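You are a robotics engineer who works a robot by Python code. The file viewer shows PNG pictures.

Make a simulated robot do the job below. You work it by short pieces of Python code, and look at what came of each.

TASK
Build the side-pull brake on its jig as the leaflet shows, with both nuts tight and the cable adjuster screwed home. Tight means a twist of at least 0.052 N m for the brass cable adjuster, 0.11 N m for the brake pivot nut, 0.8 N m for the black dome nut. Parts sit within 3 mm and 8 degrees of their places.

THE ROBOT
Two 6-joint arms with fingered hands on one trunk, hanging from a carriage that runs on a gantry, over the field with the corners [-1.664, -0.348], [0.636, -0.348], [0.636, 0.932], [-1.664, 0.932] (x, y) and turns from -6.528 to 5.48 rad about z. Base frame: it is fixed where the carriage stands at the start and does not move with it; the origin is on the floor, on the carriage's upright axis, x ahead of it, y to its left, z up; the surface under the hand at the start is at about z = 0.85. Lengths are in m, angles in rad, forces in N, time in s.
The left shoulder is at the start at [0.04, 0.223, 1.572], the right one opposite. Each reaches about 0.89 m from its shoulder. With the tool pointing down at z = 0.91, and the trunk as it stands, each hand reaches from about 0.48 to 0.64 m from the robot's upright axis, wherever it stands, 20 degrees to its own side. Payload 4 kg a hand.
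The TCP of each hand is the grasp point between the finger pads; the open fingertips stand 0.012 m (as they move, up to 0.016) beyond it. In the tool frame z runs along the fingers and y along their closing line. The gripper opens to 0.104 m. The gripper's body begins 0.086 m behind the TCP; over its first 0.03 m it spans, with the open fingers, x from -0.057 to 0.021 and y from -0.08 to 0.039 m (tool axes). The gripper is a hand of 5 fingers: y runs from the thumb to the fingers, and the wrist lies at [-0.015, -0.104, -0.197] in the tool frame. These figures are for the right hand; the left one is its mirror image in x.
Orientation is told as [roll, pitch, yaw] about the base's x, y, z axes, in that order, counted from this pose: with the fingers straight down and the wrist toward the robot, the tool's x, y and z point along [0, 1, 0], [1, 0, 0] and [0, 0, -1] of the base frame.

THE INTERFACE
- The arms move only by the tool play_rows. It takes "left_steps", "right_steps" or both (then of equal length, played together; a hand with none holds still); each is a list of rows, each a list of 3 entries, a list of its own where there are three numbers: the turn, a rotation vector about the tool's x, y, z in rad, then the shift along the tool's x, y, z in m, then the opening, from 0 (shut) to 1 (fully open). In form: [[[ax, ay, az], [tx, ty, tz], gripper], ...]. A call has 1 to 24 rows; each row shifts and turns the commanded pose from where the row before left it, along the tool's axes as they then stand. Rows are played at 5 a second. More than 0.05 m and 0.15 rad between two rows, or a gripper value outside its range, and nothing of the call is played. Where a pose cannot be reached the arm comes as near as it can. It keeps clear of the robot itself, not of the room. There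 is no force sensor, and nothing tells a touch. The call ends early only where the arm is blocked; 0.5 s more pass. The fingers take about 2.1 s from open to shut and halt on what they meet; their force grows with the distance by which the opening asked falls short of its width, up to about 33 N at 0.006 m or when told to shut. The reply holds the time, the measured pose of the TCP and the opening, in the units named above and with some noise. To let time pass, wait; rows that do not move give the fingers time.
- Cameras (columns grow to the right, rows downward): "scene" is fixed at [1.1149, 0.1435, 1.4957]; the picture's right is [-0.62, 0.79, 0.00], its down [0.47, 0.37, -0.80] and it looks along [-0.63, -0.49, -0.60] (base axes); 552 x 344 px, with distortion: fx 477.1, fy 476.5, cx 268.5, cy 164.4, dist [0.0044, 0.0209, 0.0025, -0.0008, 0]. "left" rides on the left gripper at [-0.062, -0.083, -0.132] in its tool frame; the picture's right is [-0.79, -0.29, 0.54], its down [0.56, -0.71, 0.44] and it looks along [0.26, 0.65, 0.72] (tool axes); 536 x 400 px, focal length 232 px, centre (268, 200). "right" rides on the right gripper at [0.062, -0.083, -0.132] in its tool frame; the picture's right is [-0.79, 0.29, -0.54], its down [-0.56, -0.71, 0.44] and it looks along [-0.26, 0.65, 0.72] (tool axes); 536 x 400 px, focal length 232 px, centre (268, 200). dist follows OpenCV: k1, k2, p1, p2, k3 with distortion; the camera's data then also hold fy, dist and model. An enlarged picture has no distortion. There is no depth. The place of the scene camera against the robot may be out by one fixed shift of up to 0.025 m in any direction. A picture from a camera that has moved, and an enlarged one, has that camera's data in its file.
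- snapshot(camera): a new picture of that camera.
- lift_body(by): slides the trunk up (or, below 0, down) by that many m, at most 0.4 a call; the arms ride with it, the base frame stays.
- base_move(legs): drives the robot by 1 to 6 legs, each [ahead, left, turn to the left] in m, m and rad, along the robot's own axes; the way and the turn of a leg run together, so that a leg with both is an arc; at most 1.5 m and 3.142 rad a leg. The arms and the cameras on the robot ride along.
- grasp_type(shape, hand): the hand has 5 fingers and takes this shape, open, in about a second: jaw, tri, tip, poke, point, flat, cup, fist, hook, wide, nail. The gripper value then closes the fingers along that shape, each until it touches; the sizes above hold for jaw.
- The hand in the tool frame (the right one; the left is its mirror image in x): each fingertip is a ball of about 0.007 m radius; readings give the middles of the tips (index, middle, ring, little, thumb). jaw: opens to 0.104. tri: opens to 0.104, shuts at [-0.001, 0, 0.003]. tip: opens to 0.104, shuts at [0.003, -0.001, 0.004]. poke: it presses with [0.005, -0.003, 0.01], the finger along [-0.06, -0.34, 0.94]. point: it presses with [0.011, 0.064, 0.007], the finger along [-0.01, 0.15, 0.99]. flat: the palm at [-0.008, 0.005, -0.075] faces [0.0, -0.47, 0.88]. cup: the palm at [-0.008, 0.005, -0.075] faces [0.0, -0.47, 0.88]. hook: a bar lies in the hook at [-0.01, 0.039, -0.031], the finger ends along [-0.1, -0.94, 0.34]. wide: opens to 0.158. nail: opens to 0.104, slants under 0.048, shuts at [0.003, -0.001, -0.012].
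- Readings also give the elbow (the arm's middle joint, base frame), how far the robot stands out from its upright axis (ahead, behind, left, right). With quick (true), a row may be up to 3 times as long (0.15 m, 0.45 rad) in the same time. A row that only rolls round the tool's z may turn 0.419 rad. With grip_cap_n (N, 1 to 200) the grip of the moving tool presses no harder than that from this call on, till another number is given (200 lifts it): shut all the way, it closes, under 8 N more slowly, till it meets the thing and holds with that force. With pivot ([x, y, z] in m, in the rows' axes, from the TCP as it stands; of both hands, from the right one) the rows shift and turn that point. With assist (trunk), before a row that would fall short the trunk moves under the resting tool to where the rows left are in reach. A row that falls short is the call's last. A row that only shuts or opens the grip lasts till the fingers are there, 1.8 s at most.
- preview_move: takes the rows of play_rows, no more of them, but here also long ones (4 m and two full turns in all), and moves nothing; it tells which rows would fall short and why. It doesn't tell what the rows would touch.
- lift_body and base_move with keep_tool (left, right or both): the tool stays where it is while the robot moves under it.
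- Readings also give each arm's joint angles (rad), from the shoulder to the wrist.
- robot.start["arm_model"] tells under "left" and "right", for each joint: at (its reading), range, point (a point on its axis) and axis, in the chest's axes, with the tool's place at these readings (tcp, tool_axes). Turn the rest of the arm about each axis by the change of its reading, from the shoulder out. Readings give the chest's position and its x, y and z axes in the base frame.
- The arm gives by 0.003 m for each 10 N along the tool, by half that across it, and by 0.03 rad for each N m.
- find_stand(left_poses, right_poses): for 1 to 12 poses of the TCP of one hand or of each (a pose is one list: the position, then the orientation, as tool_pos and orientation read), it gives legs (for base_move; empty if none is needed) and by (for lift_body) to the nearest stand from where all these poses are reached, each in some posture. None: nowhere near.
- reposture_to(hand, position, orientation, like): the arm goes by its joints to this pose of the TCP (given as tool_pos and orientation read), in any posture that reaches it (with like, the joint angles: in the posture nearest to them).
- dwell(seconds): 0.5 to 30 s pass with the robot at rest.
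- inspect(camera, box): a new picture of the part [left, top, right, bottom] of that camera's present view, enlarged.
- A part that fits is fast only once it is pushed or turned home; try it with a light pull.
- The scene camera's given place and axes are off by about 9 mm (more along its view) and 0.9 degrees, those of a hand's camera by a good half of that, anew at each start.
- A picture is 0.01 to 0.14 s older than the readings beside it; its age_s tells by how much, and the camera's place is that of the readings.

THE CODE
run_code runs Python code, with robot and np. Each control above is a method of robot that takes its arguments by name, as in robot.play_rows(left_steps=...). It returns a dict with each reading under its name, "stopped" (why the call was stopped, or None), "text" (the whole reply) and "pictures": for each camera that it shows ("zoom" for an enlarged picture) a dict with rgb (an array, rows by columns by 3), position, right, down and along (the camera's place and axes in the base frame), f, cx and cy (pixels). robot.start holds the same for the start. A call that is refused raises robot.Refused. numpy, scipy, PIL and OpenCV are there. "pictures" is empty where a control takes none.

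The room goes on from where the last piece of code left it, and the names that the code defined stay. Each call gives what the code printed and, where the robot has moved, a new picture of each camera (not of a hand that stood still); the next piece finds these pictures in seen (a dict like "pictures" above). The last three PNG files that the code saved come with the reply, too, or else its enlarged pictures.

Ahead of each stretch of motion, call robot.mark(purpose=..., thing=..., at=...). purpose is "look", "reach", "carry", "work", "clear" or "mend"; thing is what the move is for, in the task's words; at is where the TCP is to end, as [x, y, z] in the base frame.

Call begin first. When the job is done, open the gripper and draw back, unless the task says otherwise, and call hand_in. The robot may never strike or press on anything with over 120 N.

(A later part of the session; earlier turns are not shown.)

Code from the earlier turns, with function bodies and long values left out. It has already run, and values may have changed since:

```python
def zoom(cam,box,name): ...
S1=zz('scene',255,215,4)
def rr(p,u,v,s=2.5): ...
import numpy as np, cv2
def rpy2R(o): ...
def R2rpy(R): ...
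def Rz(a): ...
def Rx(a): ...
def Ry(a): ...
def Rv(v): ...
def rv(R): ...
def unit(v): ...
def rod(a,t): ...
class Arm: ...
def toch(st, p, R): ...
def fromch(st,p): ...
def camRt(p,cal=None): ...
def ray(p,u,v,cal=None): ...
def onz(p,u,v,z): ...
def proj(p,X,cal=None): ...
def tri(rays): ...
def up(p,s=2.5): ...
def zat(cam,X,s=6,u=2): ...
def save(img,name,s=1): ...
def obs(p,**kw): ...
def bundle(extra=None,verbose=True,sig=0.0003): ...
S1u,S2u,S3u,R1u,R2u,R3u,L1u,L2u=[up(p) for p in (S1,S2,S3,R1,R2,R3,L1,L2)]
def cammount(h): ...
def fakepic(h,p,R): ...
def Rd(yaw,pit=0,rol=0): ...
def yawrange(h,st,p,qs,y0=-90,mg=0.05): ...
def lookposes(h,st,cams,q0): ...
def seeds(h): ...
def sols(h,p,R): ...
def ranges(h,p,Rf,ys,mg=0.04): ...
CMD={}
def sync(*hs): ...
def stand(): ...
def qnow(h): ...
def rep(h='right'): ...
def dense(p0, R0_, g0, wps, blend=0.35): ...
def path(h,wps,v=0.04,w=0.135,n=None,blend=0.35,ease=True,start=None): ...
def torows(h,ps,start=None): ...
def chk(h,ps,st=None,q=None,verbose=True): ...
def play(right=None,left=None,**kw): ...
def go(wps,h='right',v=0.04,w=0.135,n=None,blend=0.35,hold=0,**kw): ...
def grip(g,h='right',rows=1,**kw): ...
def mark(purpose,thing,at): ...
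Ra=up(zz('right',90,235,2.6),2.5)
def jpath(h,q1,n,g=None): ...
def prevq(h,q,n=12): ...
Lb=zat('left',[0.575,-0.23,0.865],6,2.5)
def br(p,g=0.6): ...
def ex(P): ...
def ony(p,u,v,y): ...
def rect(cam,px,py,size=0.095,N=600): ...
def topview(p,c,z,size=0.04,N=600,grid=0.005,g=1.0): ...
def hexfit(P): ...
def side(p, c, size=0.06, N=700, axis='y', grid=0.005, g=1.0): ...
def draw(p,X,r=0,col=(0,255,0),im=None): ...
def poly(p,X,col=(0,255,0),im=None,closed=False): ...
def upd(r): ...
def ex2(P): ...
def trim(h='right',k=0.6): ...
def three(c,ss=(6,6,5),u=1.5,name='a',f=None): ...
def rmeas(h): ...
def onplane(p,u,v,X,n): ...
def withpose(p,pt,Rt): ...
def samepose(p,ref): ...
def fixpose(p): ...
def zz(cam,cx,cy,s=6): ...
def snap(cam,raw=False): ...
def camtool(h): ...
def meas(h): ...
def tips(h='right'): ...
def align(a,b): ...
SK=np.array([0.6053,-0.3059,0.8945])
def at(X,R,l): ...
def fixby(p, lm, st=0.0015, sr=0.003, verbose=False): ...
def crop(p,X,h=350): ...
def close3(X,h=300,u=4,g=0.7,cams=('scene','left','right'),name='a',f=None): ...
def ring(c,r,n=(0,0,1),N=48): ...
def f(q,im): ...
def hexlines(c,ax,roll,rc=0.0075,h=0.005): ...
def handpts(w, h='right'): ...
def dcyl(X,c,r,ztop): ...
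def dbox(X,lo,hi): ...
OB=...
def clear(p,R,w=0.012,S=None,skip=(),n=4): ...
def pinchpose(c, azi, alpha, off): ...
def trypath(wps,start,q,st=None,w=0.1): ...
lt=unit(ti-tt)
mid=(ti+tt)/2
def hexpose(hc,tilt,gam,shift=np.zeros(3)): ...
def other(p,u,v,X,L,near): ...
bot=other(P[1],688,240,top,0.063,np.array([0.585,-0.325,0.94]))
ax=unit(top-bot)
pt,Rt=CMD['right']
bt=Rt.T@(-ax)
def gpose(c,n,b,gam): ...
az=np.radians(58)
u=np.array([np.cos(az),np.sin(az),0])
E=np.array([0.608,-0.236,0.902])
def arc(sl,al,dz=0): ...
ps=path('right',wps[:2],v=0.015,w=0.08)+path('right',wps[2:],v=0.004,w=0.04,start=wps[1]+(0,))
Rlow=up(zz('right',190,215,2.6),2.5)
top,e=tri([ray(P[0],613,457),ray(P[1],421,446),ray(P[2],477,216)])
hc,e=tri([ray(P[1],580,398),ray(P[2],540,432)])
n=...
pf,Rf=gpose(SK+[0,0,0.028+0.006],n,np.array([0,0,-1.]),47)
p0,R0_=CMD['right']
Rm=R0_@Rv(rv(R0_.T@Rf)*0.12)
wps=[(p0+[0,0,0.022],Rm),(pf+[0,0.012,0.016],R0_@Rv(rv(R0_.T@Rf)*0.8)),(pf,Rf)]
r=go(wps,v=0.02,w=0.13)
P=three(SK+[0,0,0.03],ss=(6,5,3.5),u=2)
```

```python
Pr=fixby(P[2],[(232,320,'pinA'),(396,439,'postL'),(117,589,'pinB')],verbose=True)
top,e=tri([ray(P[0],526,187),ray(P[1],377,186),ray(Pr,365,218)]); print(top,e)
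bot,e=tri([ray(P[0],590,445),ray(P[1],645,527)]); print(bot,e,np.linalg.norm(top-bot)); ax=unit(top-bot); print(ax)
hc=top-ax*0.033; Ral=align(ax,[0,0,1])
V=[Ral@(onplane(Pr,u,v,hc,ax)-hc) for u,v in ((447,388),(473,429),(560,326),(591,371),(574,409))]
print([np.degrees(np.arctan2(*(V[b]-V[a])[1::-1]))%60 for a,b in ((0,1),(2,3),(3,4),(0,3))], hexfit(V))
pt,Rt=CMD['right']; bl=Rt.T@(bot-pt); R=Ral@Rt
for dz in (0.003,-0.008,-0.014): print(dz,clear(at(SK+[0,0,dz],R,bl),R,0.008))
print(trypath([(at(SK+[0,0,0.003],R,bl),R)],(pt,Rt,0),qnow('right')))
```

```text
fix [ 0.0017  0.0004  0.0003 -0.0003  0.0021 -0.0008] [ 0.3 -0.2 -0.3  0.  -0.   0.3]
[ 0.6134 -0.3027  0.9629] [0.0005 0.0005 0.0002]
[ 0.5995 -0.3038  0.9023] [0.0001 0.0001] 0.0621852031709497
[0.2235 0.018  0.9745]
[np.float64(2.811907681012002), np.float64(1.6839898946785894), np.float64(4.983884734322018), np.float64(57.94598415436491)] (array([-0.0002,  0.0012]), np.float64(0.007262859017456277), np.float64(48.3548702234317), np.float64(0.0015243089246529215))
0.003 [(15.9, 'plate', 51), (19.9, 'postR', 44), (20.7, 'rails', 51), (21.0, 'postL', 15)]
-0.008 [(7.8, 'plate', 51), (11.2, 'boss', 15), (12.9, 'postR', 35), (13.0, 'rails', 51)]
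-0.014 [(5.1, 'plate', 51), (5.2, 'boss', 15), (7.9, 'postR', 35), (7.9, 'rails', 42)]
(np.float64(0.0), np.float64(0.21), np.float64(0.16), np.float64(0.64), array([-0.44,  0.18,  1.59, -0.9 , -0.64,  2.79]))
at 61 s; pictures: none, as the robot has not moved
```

```python
R=Rz(np.radians(-2.5))@Rv(rv(Ral)*1.06)@Rt
r=go([(at(SK+[0,0,0.003],Ral@Rt,bl)+0*bl,R)],v=0.01,w=0.1)
def two(X,h=330,u=4,g=0.8,f=None,cams=('scene','left')): return close3(X,h,u,g,cams,f=f)
def f(q,im):
    poly(q,ring(SK,0.011),im=im); poly(q,[SK-[0,0,0.005],SK+[0,0,0.065]],(255,0,0),im); return im
Q=two(SK+[0,0,0.031],u=2.6,h=400,f=f)
```

```text
right t=61.9 pos [ 0.5995 -0.3096  0.9248] rpy [  54.3   12.9 -104. ] w 0.0098 err mm [-0.8 -1.3  1.1] deg [0.36 0.01 0.19] q [-0.44  0.16  1.58 -0.92 -0.67  2.83] zc 1.4721
at 62 s; pictures: scene, right, a.png
```

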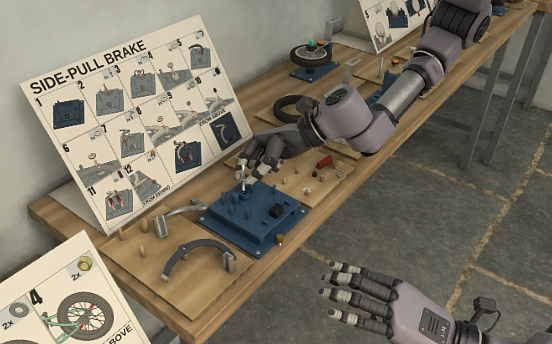

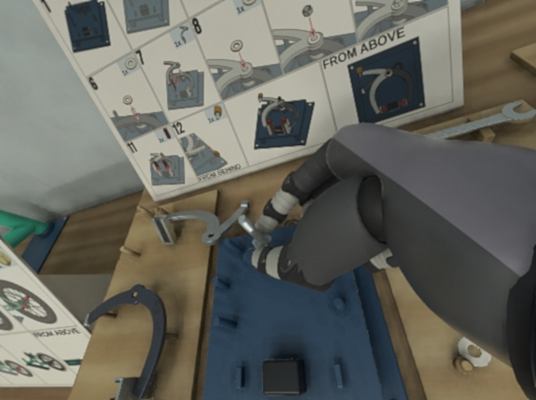

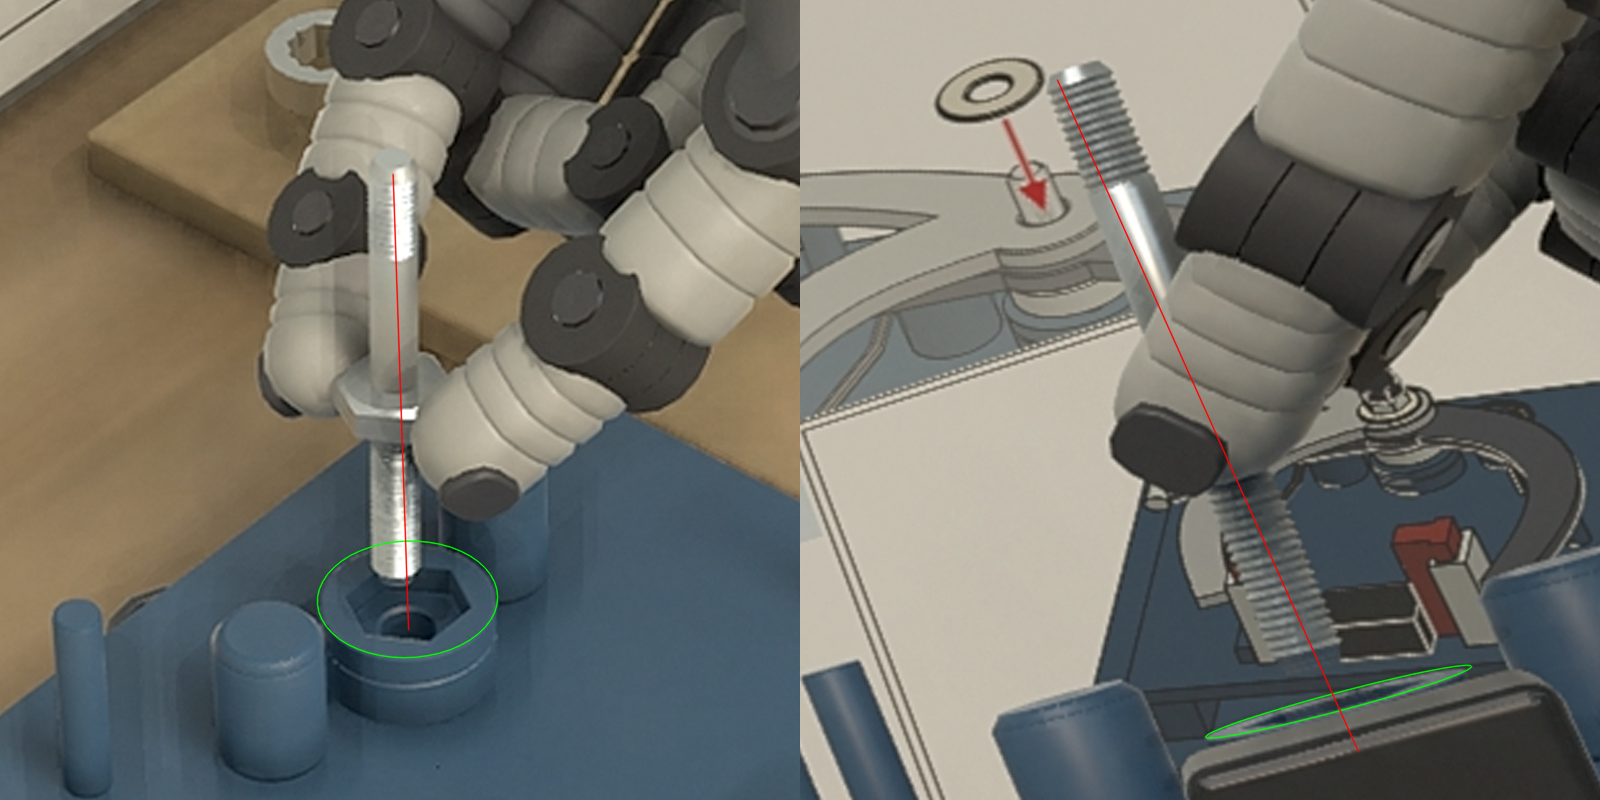

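```python
top,e=tri([ray(Q[0],392,158),ray(Q[1],280,69)]); print(top,e)
bot,e=tri([ray(Q[0],397,577),ray(Q[1],510,668)]); print(bot,e,np.linalg.norm(top-bot)); ax=unit(top-bot); print(ax)
pt,Rt=CMD['right']; bl=Rt.T@(bot-pt); R=align(ax,[0,0,1])@Rt
r=go([(at(SK+[0,0,0.002],R,bl),R)],n=2,hold=1)
Q=two(SK+[0,0,0.031],u=2.6,h=400,f=f)
```

```text
[ 0.6032 -0.3077  0.9598] [0.0001 0.0001]
[ 0.6061 -0.3067  0.8981] [0. 0.] 0.061765229138031064
[-0.047  -0.0173  0.9987]
right t=62.6 pos [ 0.5999 -0.3085  0.9224] rpy [  52.2   11.1 -104.3] w 0.0098 err mm [-0.8 -1.4  0. ] deg [ 0.13 -0.22  0.36] q [-0.42  0.14  1.59 -0.91 -0.7   2.76] zc 1.4721
at 63 s; pictures: scene, a.png
```

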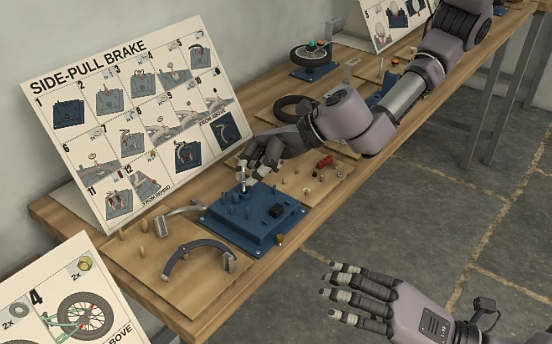

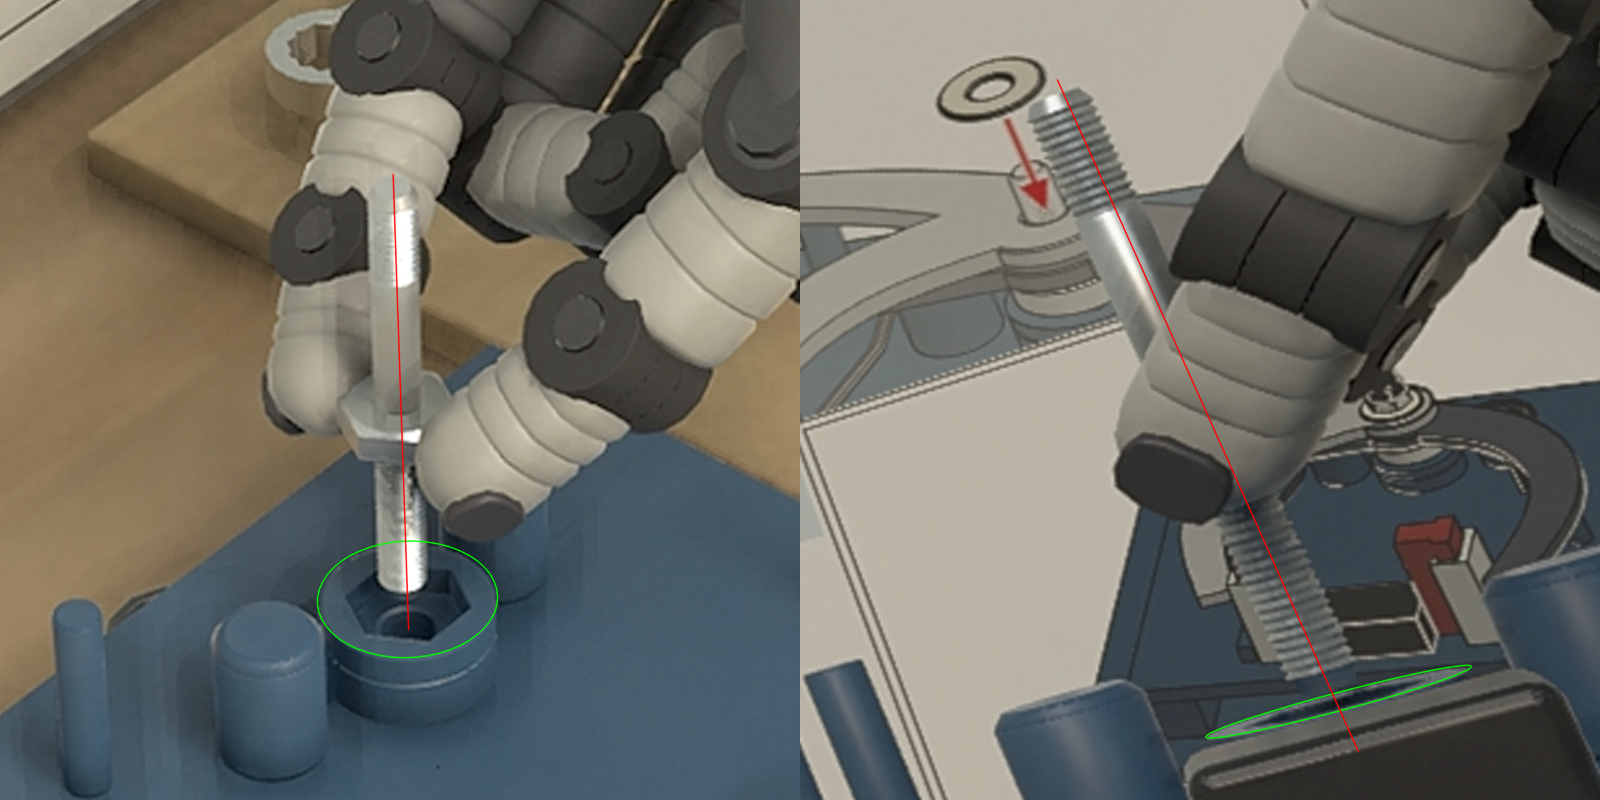

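```python
pt,Rt=CMD['right']
mark('carry','pivot bolt',pt+[0,0,-0.018])
r=go([(pt+[-0.0003,0.0003,-0.004],Rt)],v=0.0015)
Q=two(SK+[0,0,0.031],u=2.6,h=400,f=f)
```

```text
right t=63.8 pos [ 0.6005 -0.3074  0.9191] rpy [  52.2   11.  -104.4] w 0.0096 err mm [ 0.1 -0.5  0.7] deg [ 0.07 -0.25  0.25] q [-0.42  0.14  1.57 -0.92 -0.7   2.78] zc 1.4721
at 64 s; pictures: scene, right, a.png
```

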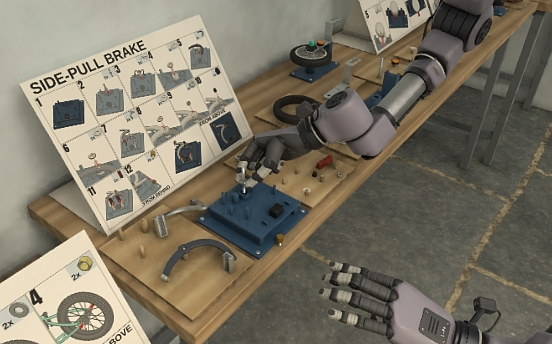

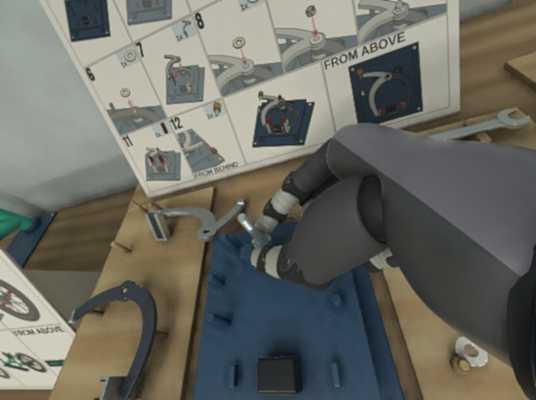

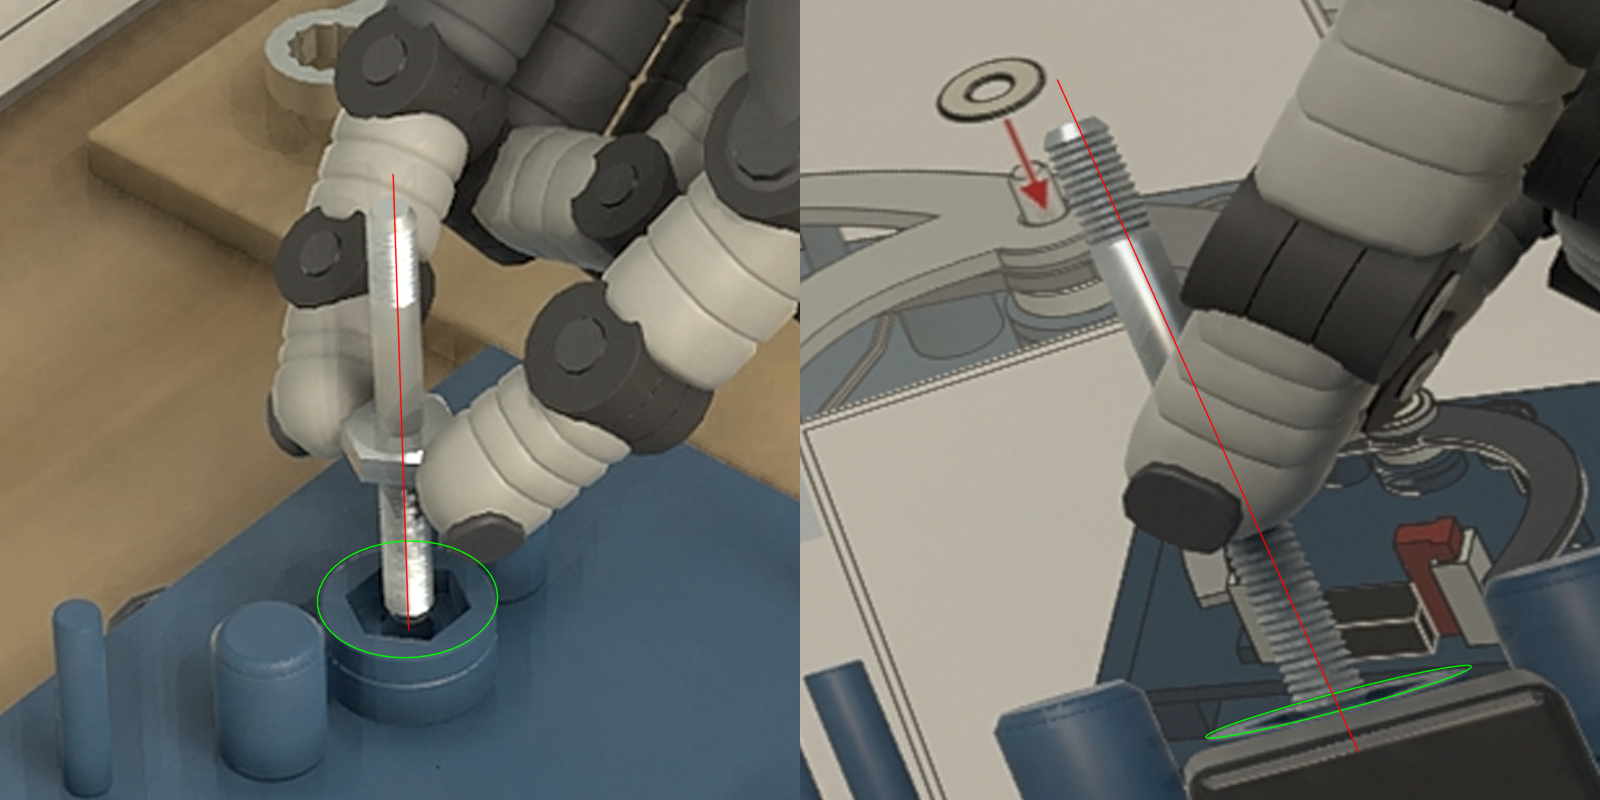

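```python
pt,Rt=CMD['right']
print(clear(pt-[0,0,0.014],Rt,0.008))
r=go([(pt+[0,0,-0.014],Rt)],v=0.003); print(r['right_fingertips'])
Q=two(SK+[0,0,0.022],u=2.6,h=400,f=f)
```

```text
[(2.5, 'boss', 15), (4.7, 'plate', 42), (6.4, 'postR', 35), (7.5, 'rails', 42)]
right t=65.4 pos [ 0.6016 -0.3076  0.9049] rpy [  52.2   11.1 -104.4] w 0.0096 err mm [ 1.2 -0.7  0.5] deg [ 0.12 -0.22  0.22] q [-0.4   0.14  1.51 -0.97 -0.66  2.84] zc 1.4721
[[0.0053, 0.0102, 0.0038], [-0.0095, -0.0021, -0.0529], [-0.027, -0.0054, -0.0607], [-0.0423, -0.0084, -0.067], [-0.0005, -0.0129, 0.0031]]
at 65 s; pictures: scene, right, a.png
```

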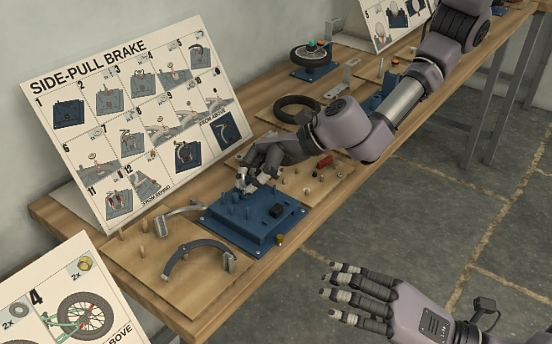

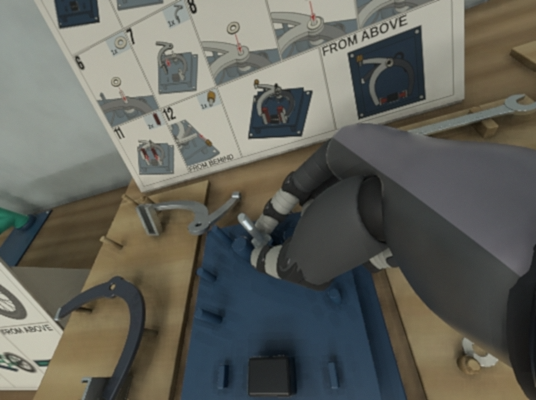

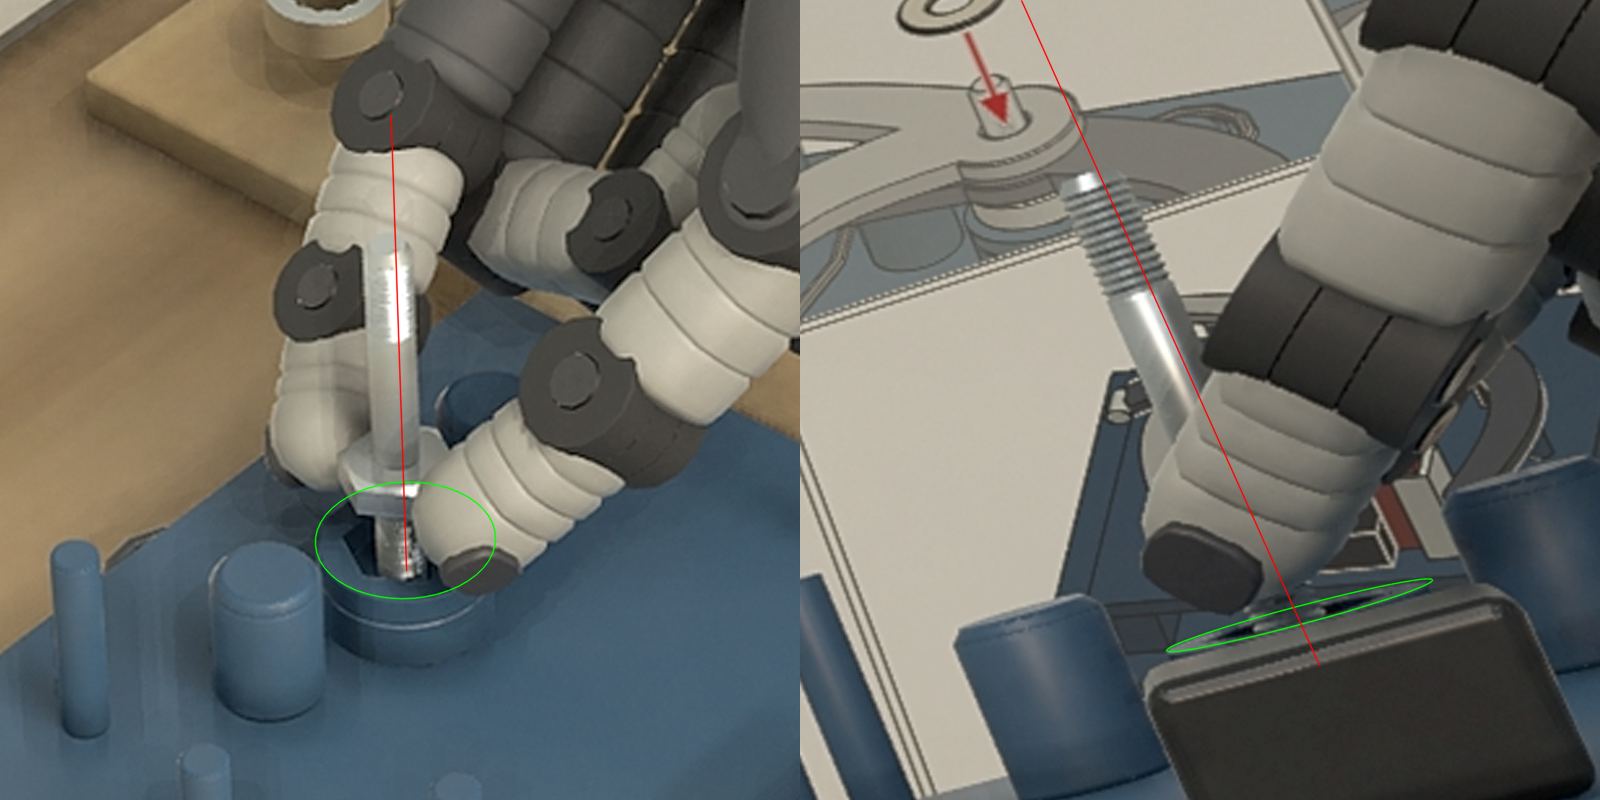

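```python
pt,Rt=CMD['right']
mark('clear','pivot bolt',pt)
r=play(right=[(pt+[-0.0008,0.0003,-0.001],Rt,0),(pt+[-0.0008,0.0003,-0.001],Rt,0.2)])
Q=two(SK+[0,0,0.018],u=2.6,h=400,f=f)
```

```text
right t=67.1 pos [ 0.5998 -0.3088  0.9044] rpy [  52.2   11.  -104.3] w 0.0193 err mm [ 0.2 -2.2  1. ] deg [ 0.05 -0.21  0.32] q [-0.4   0.14  1.5  -0.97 -0.66  2.84] zc 1.4721
at 67 s; pictures: scene, right, a.png
```

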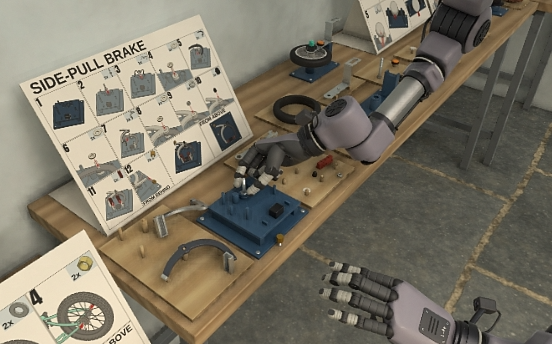

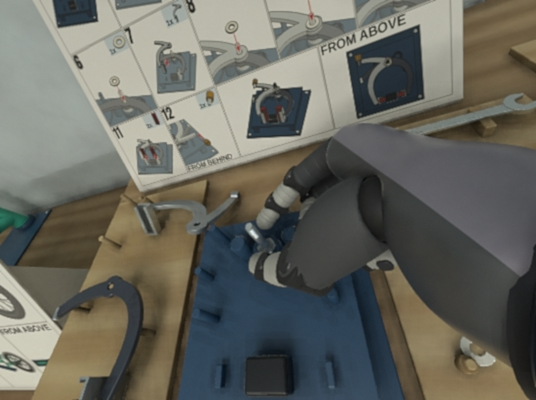

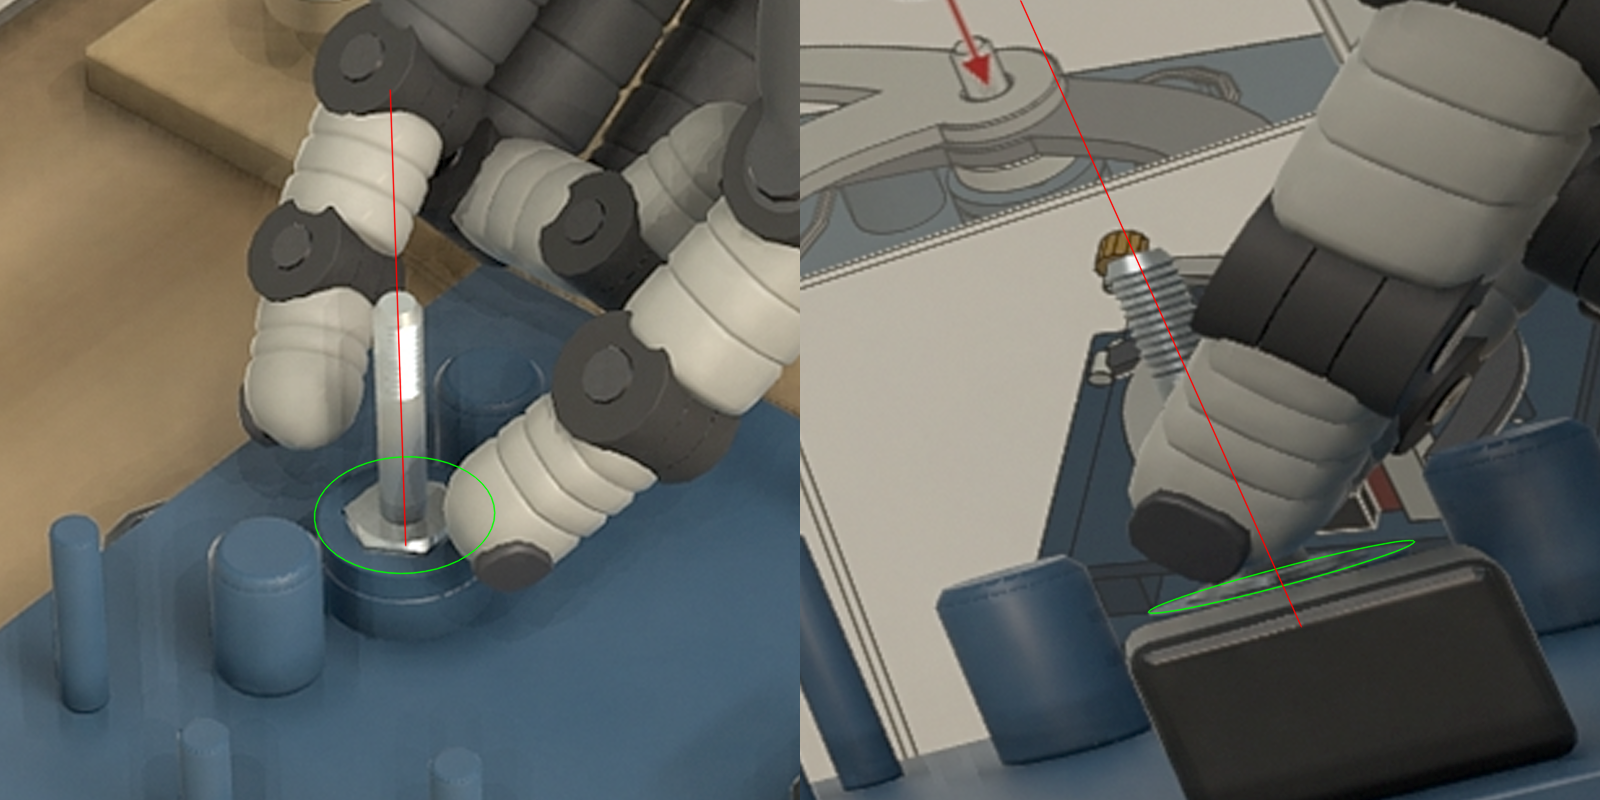

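```python
BOLT,e=tri([ray(Q[0],398,305),ray(Q[1],336,255)]); print(BOLT,e)
R3f=fixby(R3u,[(438,245,'hexsock'),(886,205,'topBL'),(410,712,'topBR'),(750,90,'pinA'),(567,142,'postL'),(389,316,'postR'),(906,301,'rivBL'),(398,881,'rivBR')],verbose=True)
Raf=fixby(Ra,[(869,168,'pinC'),(1065,231,'pinB'),(1214,341,'pinA'),(585,673,'pinD'),(1090,418,'postL'),(979,640,'postR'),(1042,941,'topBR')],verbose=True)
ims=[]
for z in (0.860,0.863):
    ims.append(np.hstack([topview(R3f,(0.605,-0.34),z,0.08,560,g=0.6),topview(Raf,(0.605,-0.34),z,0.08,560,g=0.6)]))
save(np.vstack(ims),'a')
save(side(Lb,(0.59,-0.32,0.862),0.06,900,g=0.5)[300:600],'b')
sp=zz('scene',150,62,6); save(np.hstack([rect('scene',135,80,0.06,600),rect('scene',170,85,0.07,600)]),'c')
```

```text
[ 0.6053 -0.3057  0.9274] [0.0001 0.0001]
fix [ 0.0005  0.0003  0.0001 -0.0001 -0.0003  0.0002] [ 0.1 -0.4 -0.2 -0.1  0.   0.3 -0.  -0.1  0.3  0.1 -0.1  0.1 -0.   0.2 -0.  -0.1]
fix [ 0.0001 -0.0005 -0.0004 -0.0002  0.0001  0.0003] [ 0.1  0.2  0.  -0.2  0.1 -0.1 -0.  -0.  -0.2 -0.1 -0.1  0.2 -0.  -0.1]
at 67 s; pictures: a.png, b.png, c.png
```

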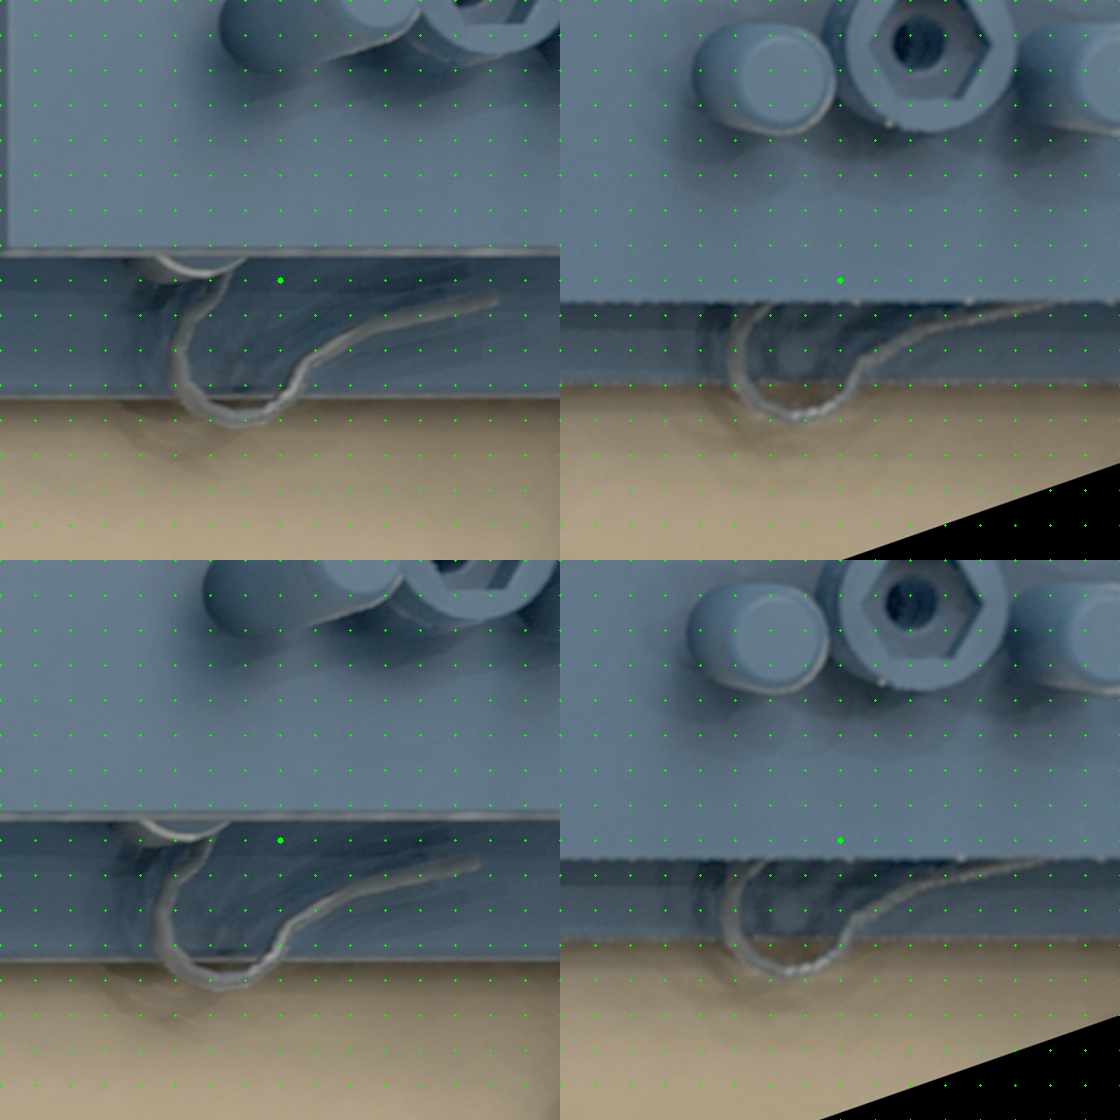

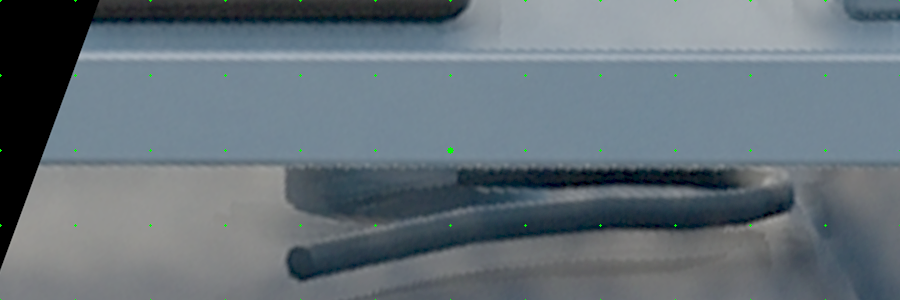

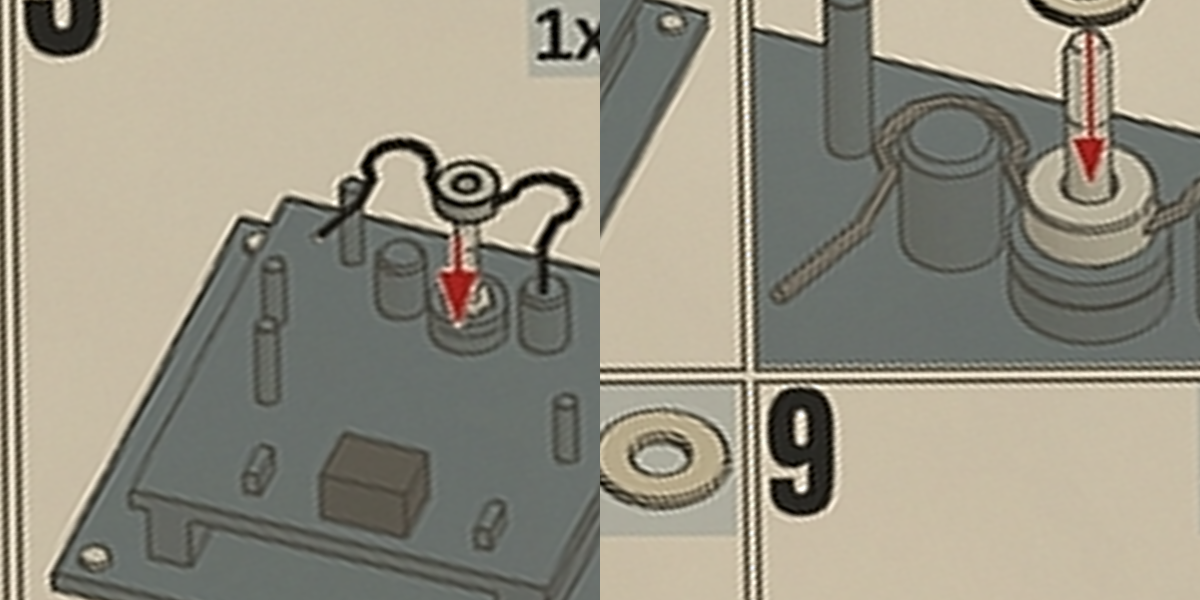

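```python
OB['bolt']=lambda X:dcyl(X,BOLT,0.003,BOLT[2])
IT=np.array([0.0070,0.0160,0.0045])   # index tip at opening 0.2
LP=np.array([0.5985,-0.3515,0.8657])
R=Rd(0,0,5)
print(clear(at(LP,R,IT),R,0.02),clear(at([0.585,-0.408,0.859],Rd(0),IT),Rd(0),0.02))
p0,R0_=CMD['right']
wps=[(p0+[-0.012,0,0.036],R0_@Rv(rv(R0_.T@R)*0.12),0.2),(at(LP+[-0.005,0,0.085],R,IT),R0_@Rv(rv(R0_.T@R)*0.75)),(at(LP+[0,0,0.012],R,IT),R)]
ps=path('right',wps,v=0.025,w=0.14); chk('right',ps); print(min(clear(p,R_,0.02)[0] for p,R_,g in ps[1:]))
print(robot.preview_move(right_steps=torows('right',ps))['text'][:100])
mark('reach','brake spring',at(LP,R,IT))
r=play(right=ps); print(r['right_fingertips'])
T=tips()[[0,4]]
P=three(LP+[0,0,0.005],ss=(6,6,4),f=lambda p:draw(p,T,0.0065))
```

```text
[(2.9, 'base', 0), (4.4, 'plate', 4), (8.9, 'table', 15), (14.8, 'rails', 18)] [(2.8, 'table', 15), (7.7, 'leaflet', 51), (17.6, 'boards', 16), (47.3, 'base', 2)]
right rows 16 maxerr 0.0000 margin 0.24 maxdq 0.31 min|q6| 0.34 qend [-0.32  0.66  1.6   0.89 -0.65 -0.24]
(5.4, 'plate', 1)
every row is in reach
right fingertips at the last pose, as now bent (base frame): [[0.598, -0.352, 
right t=70.9 pos [ 0.5819 -0.3585  0.881 ] rpy [5.2 0.  0.1] w 0.0194 err mm [-0.6  0.4 -0.6] deg [0.15 0.03 0.08] q [-0.32  0.66  1.61  0.9  -0.65 -0.24] zc 1.4721
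[[0.0078, 0.0169, 0.0049], [-0.0094, -0.0047, -0.0465], [-0.0262, -0.007, -0.0553], [-0.0418, -0.0096, -0.0613], [0.0, -0.0184, 0.0027]]
at 71 s; pictures: scene, right, a.png, b.png, c.png
```

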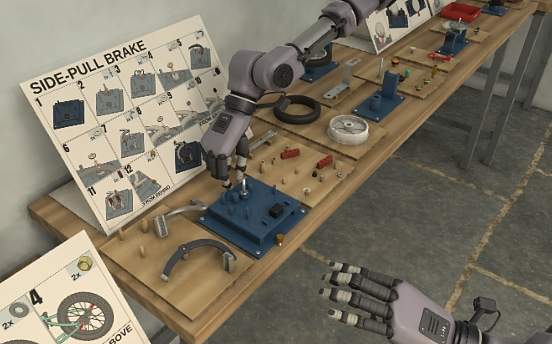

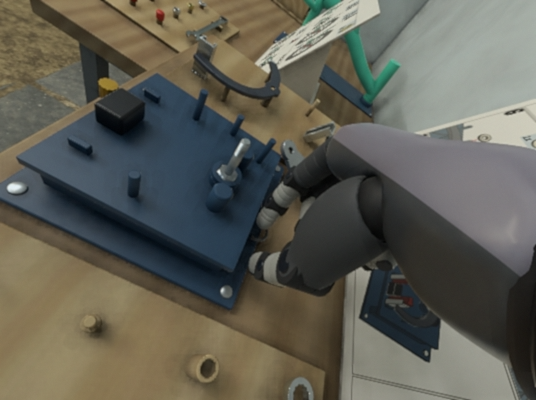

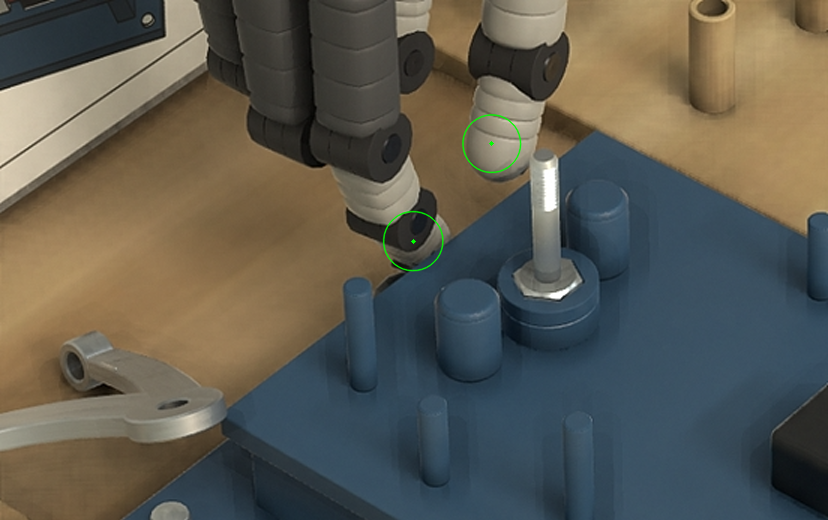

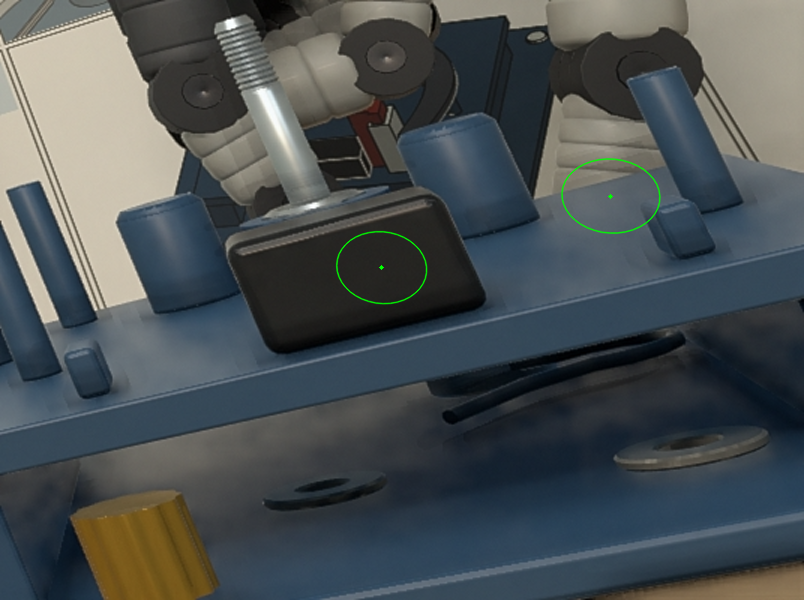

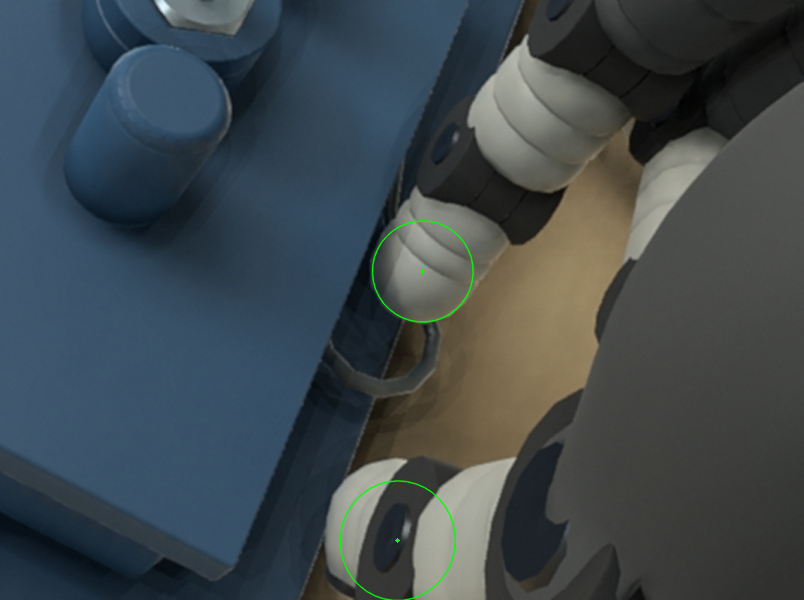

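```python
IT=np.array([0.0075,0.0168,0.0047])
R=Rd(0,0,5); R2_=Rd(0,0,0)
mark('work','brake spring',at([0.600,-0.385,0.860],R2_,IT))
go([(at(LP+[-0.001,0,-0.0005],R,IT),R)],v=0.005)
r=go([(at([0.5985,-0.358,0.8645],R,IT),R),(at([0.5995,-0.366,0.860],R,IT),R),(at([0.600,-0.385,0.8595],R2_,IT),R2_)],v=0.005)
P=three(np.array([0.598,-0.365,0.86]),ss=(6,6,3))
```

```text
right t=72.0 pos [ 0.5797 -0.3591  0.8686] rpy [5.1 0.  0.1] w 0.0194 err mm [-1.   0.2 -0.6] deg [0.14 0.01 0.11] q [-0.31  0.63  1.56  0.92 -0.64 -0.3 ] zc 1.4721
right t=74.4 pos [ 0.5832 -0.3924  0.8627] rpy [ 0.1 -0.2  0.1] w 0.0215 err mm [ 0.   0.1 -1.5] deg [ 0.13 -0.18  0.11] q [-0.26  0.64  1.48  0.87 -0.61 -0.34] zc 1.4721
at 74 s; pictures: scene, right, a.png, b.png, c.png
```

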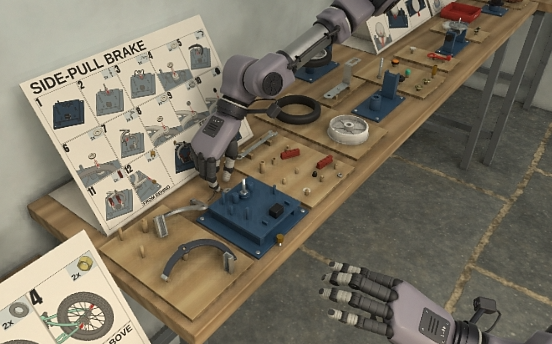

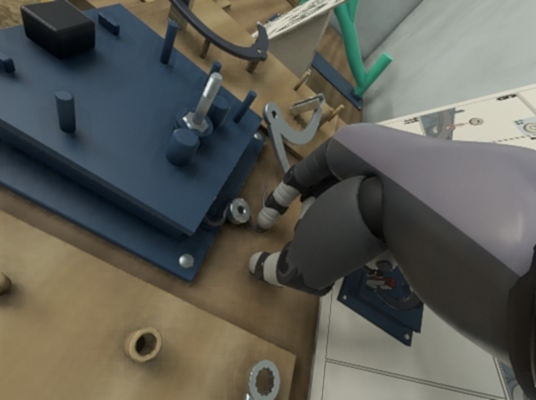

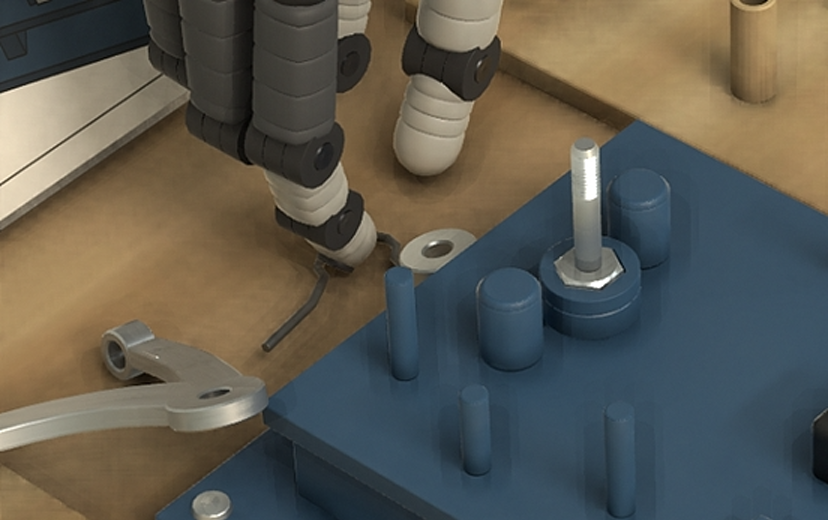

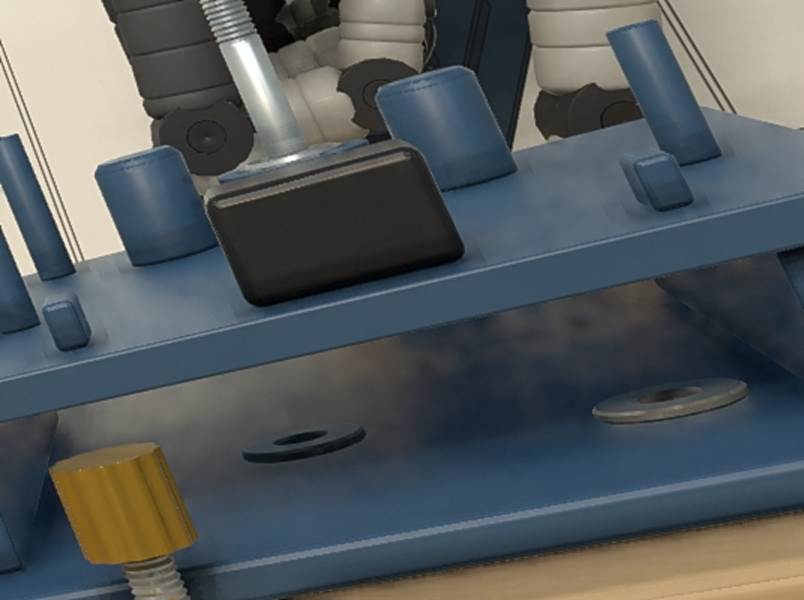

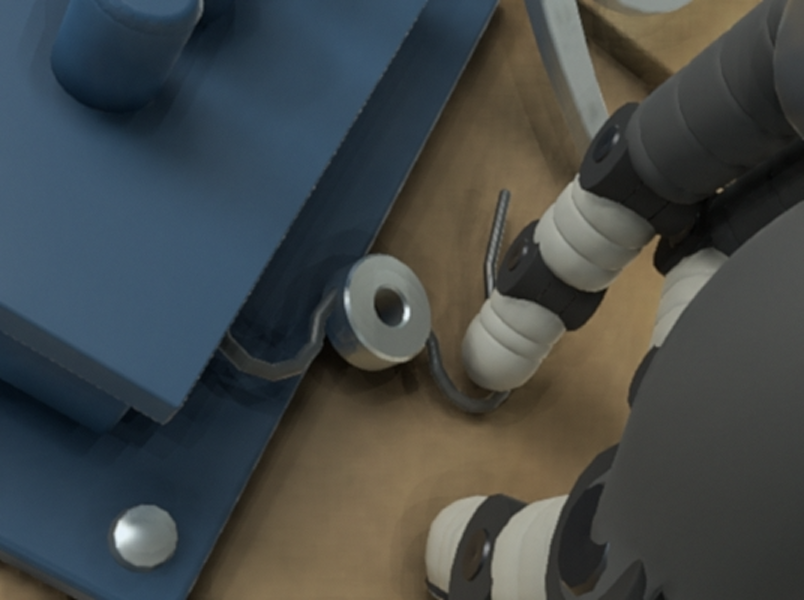

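```python
R=Rd(0,0,-10); e_=at([0.581,-0.415,0.8595],R,IT)
print(clear(e_,R,0.02))
mark('work','brake spring',e_)
r=go([(at([0.596,-0.401,0.8595],R,IT),R),(e_,R)],v=0.006)
P=three(np.array([0.595,-0.385,0.856]),ss=(6,6,2.6))
```

```text
[(4.0, 'table', 0), (13.3, 'leaflet', 51), (13.6, 'boards', 15), (52.5, 'base', 4)]
right t=76.2 pos [ 0.5635 -0.4196  0.8664] rpy [-9.9  0.   0.2] w 0.0206 err mm [-0.7  1.9  1. ] deg [0.14 0.04 0.18] q [-0.34  0.63  1.51  0.61 -0.52 -0.22] zc 1.4721
at 76 s; pictures: scene, right, a.png, b.png, c.png
```

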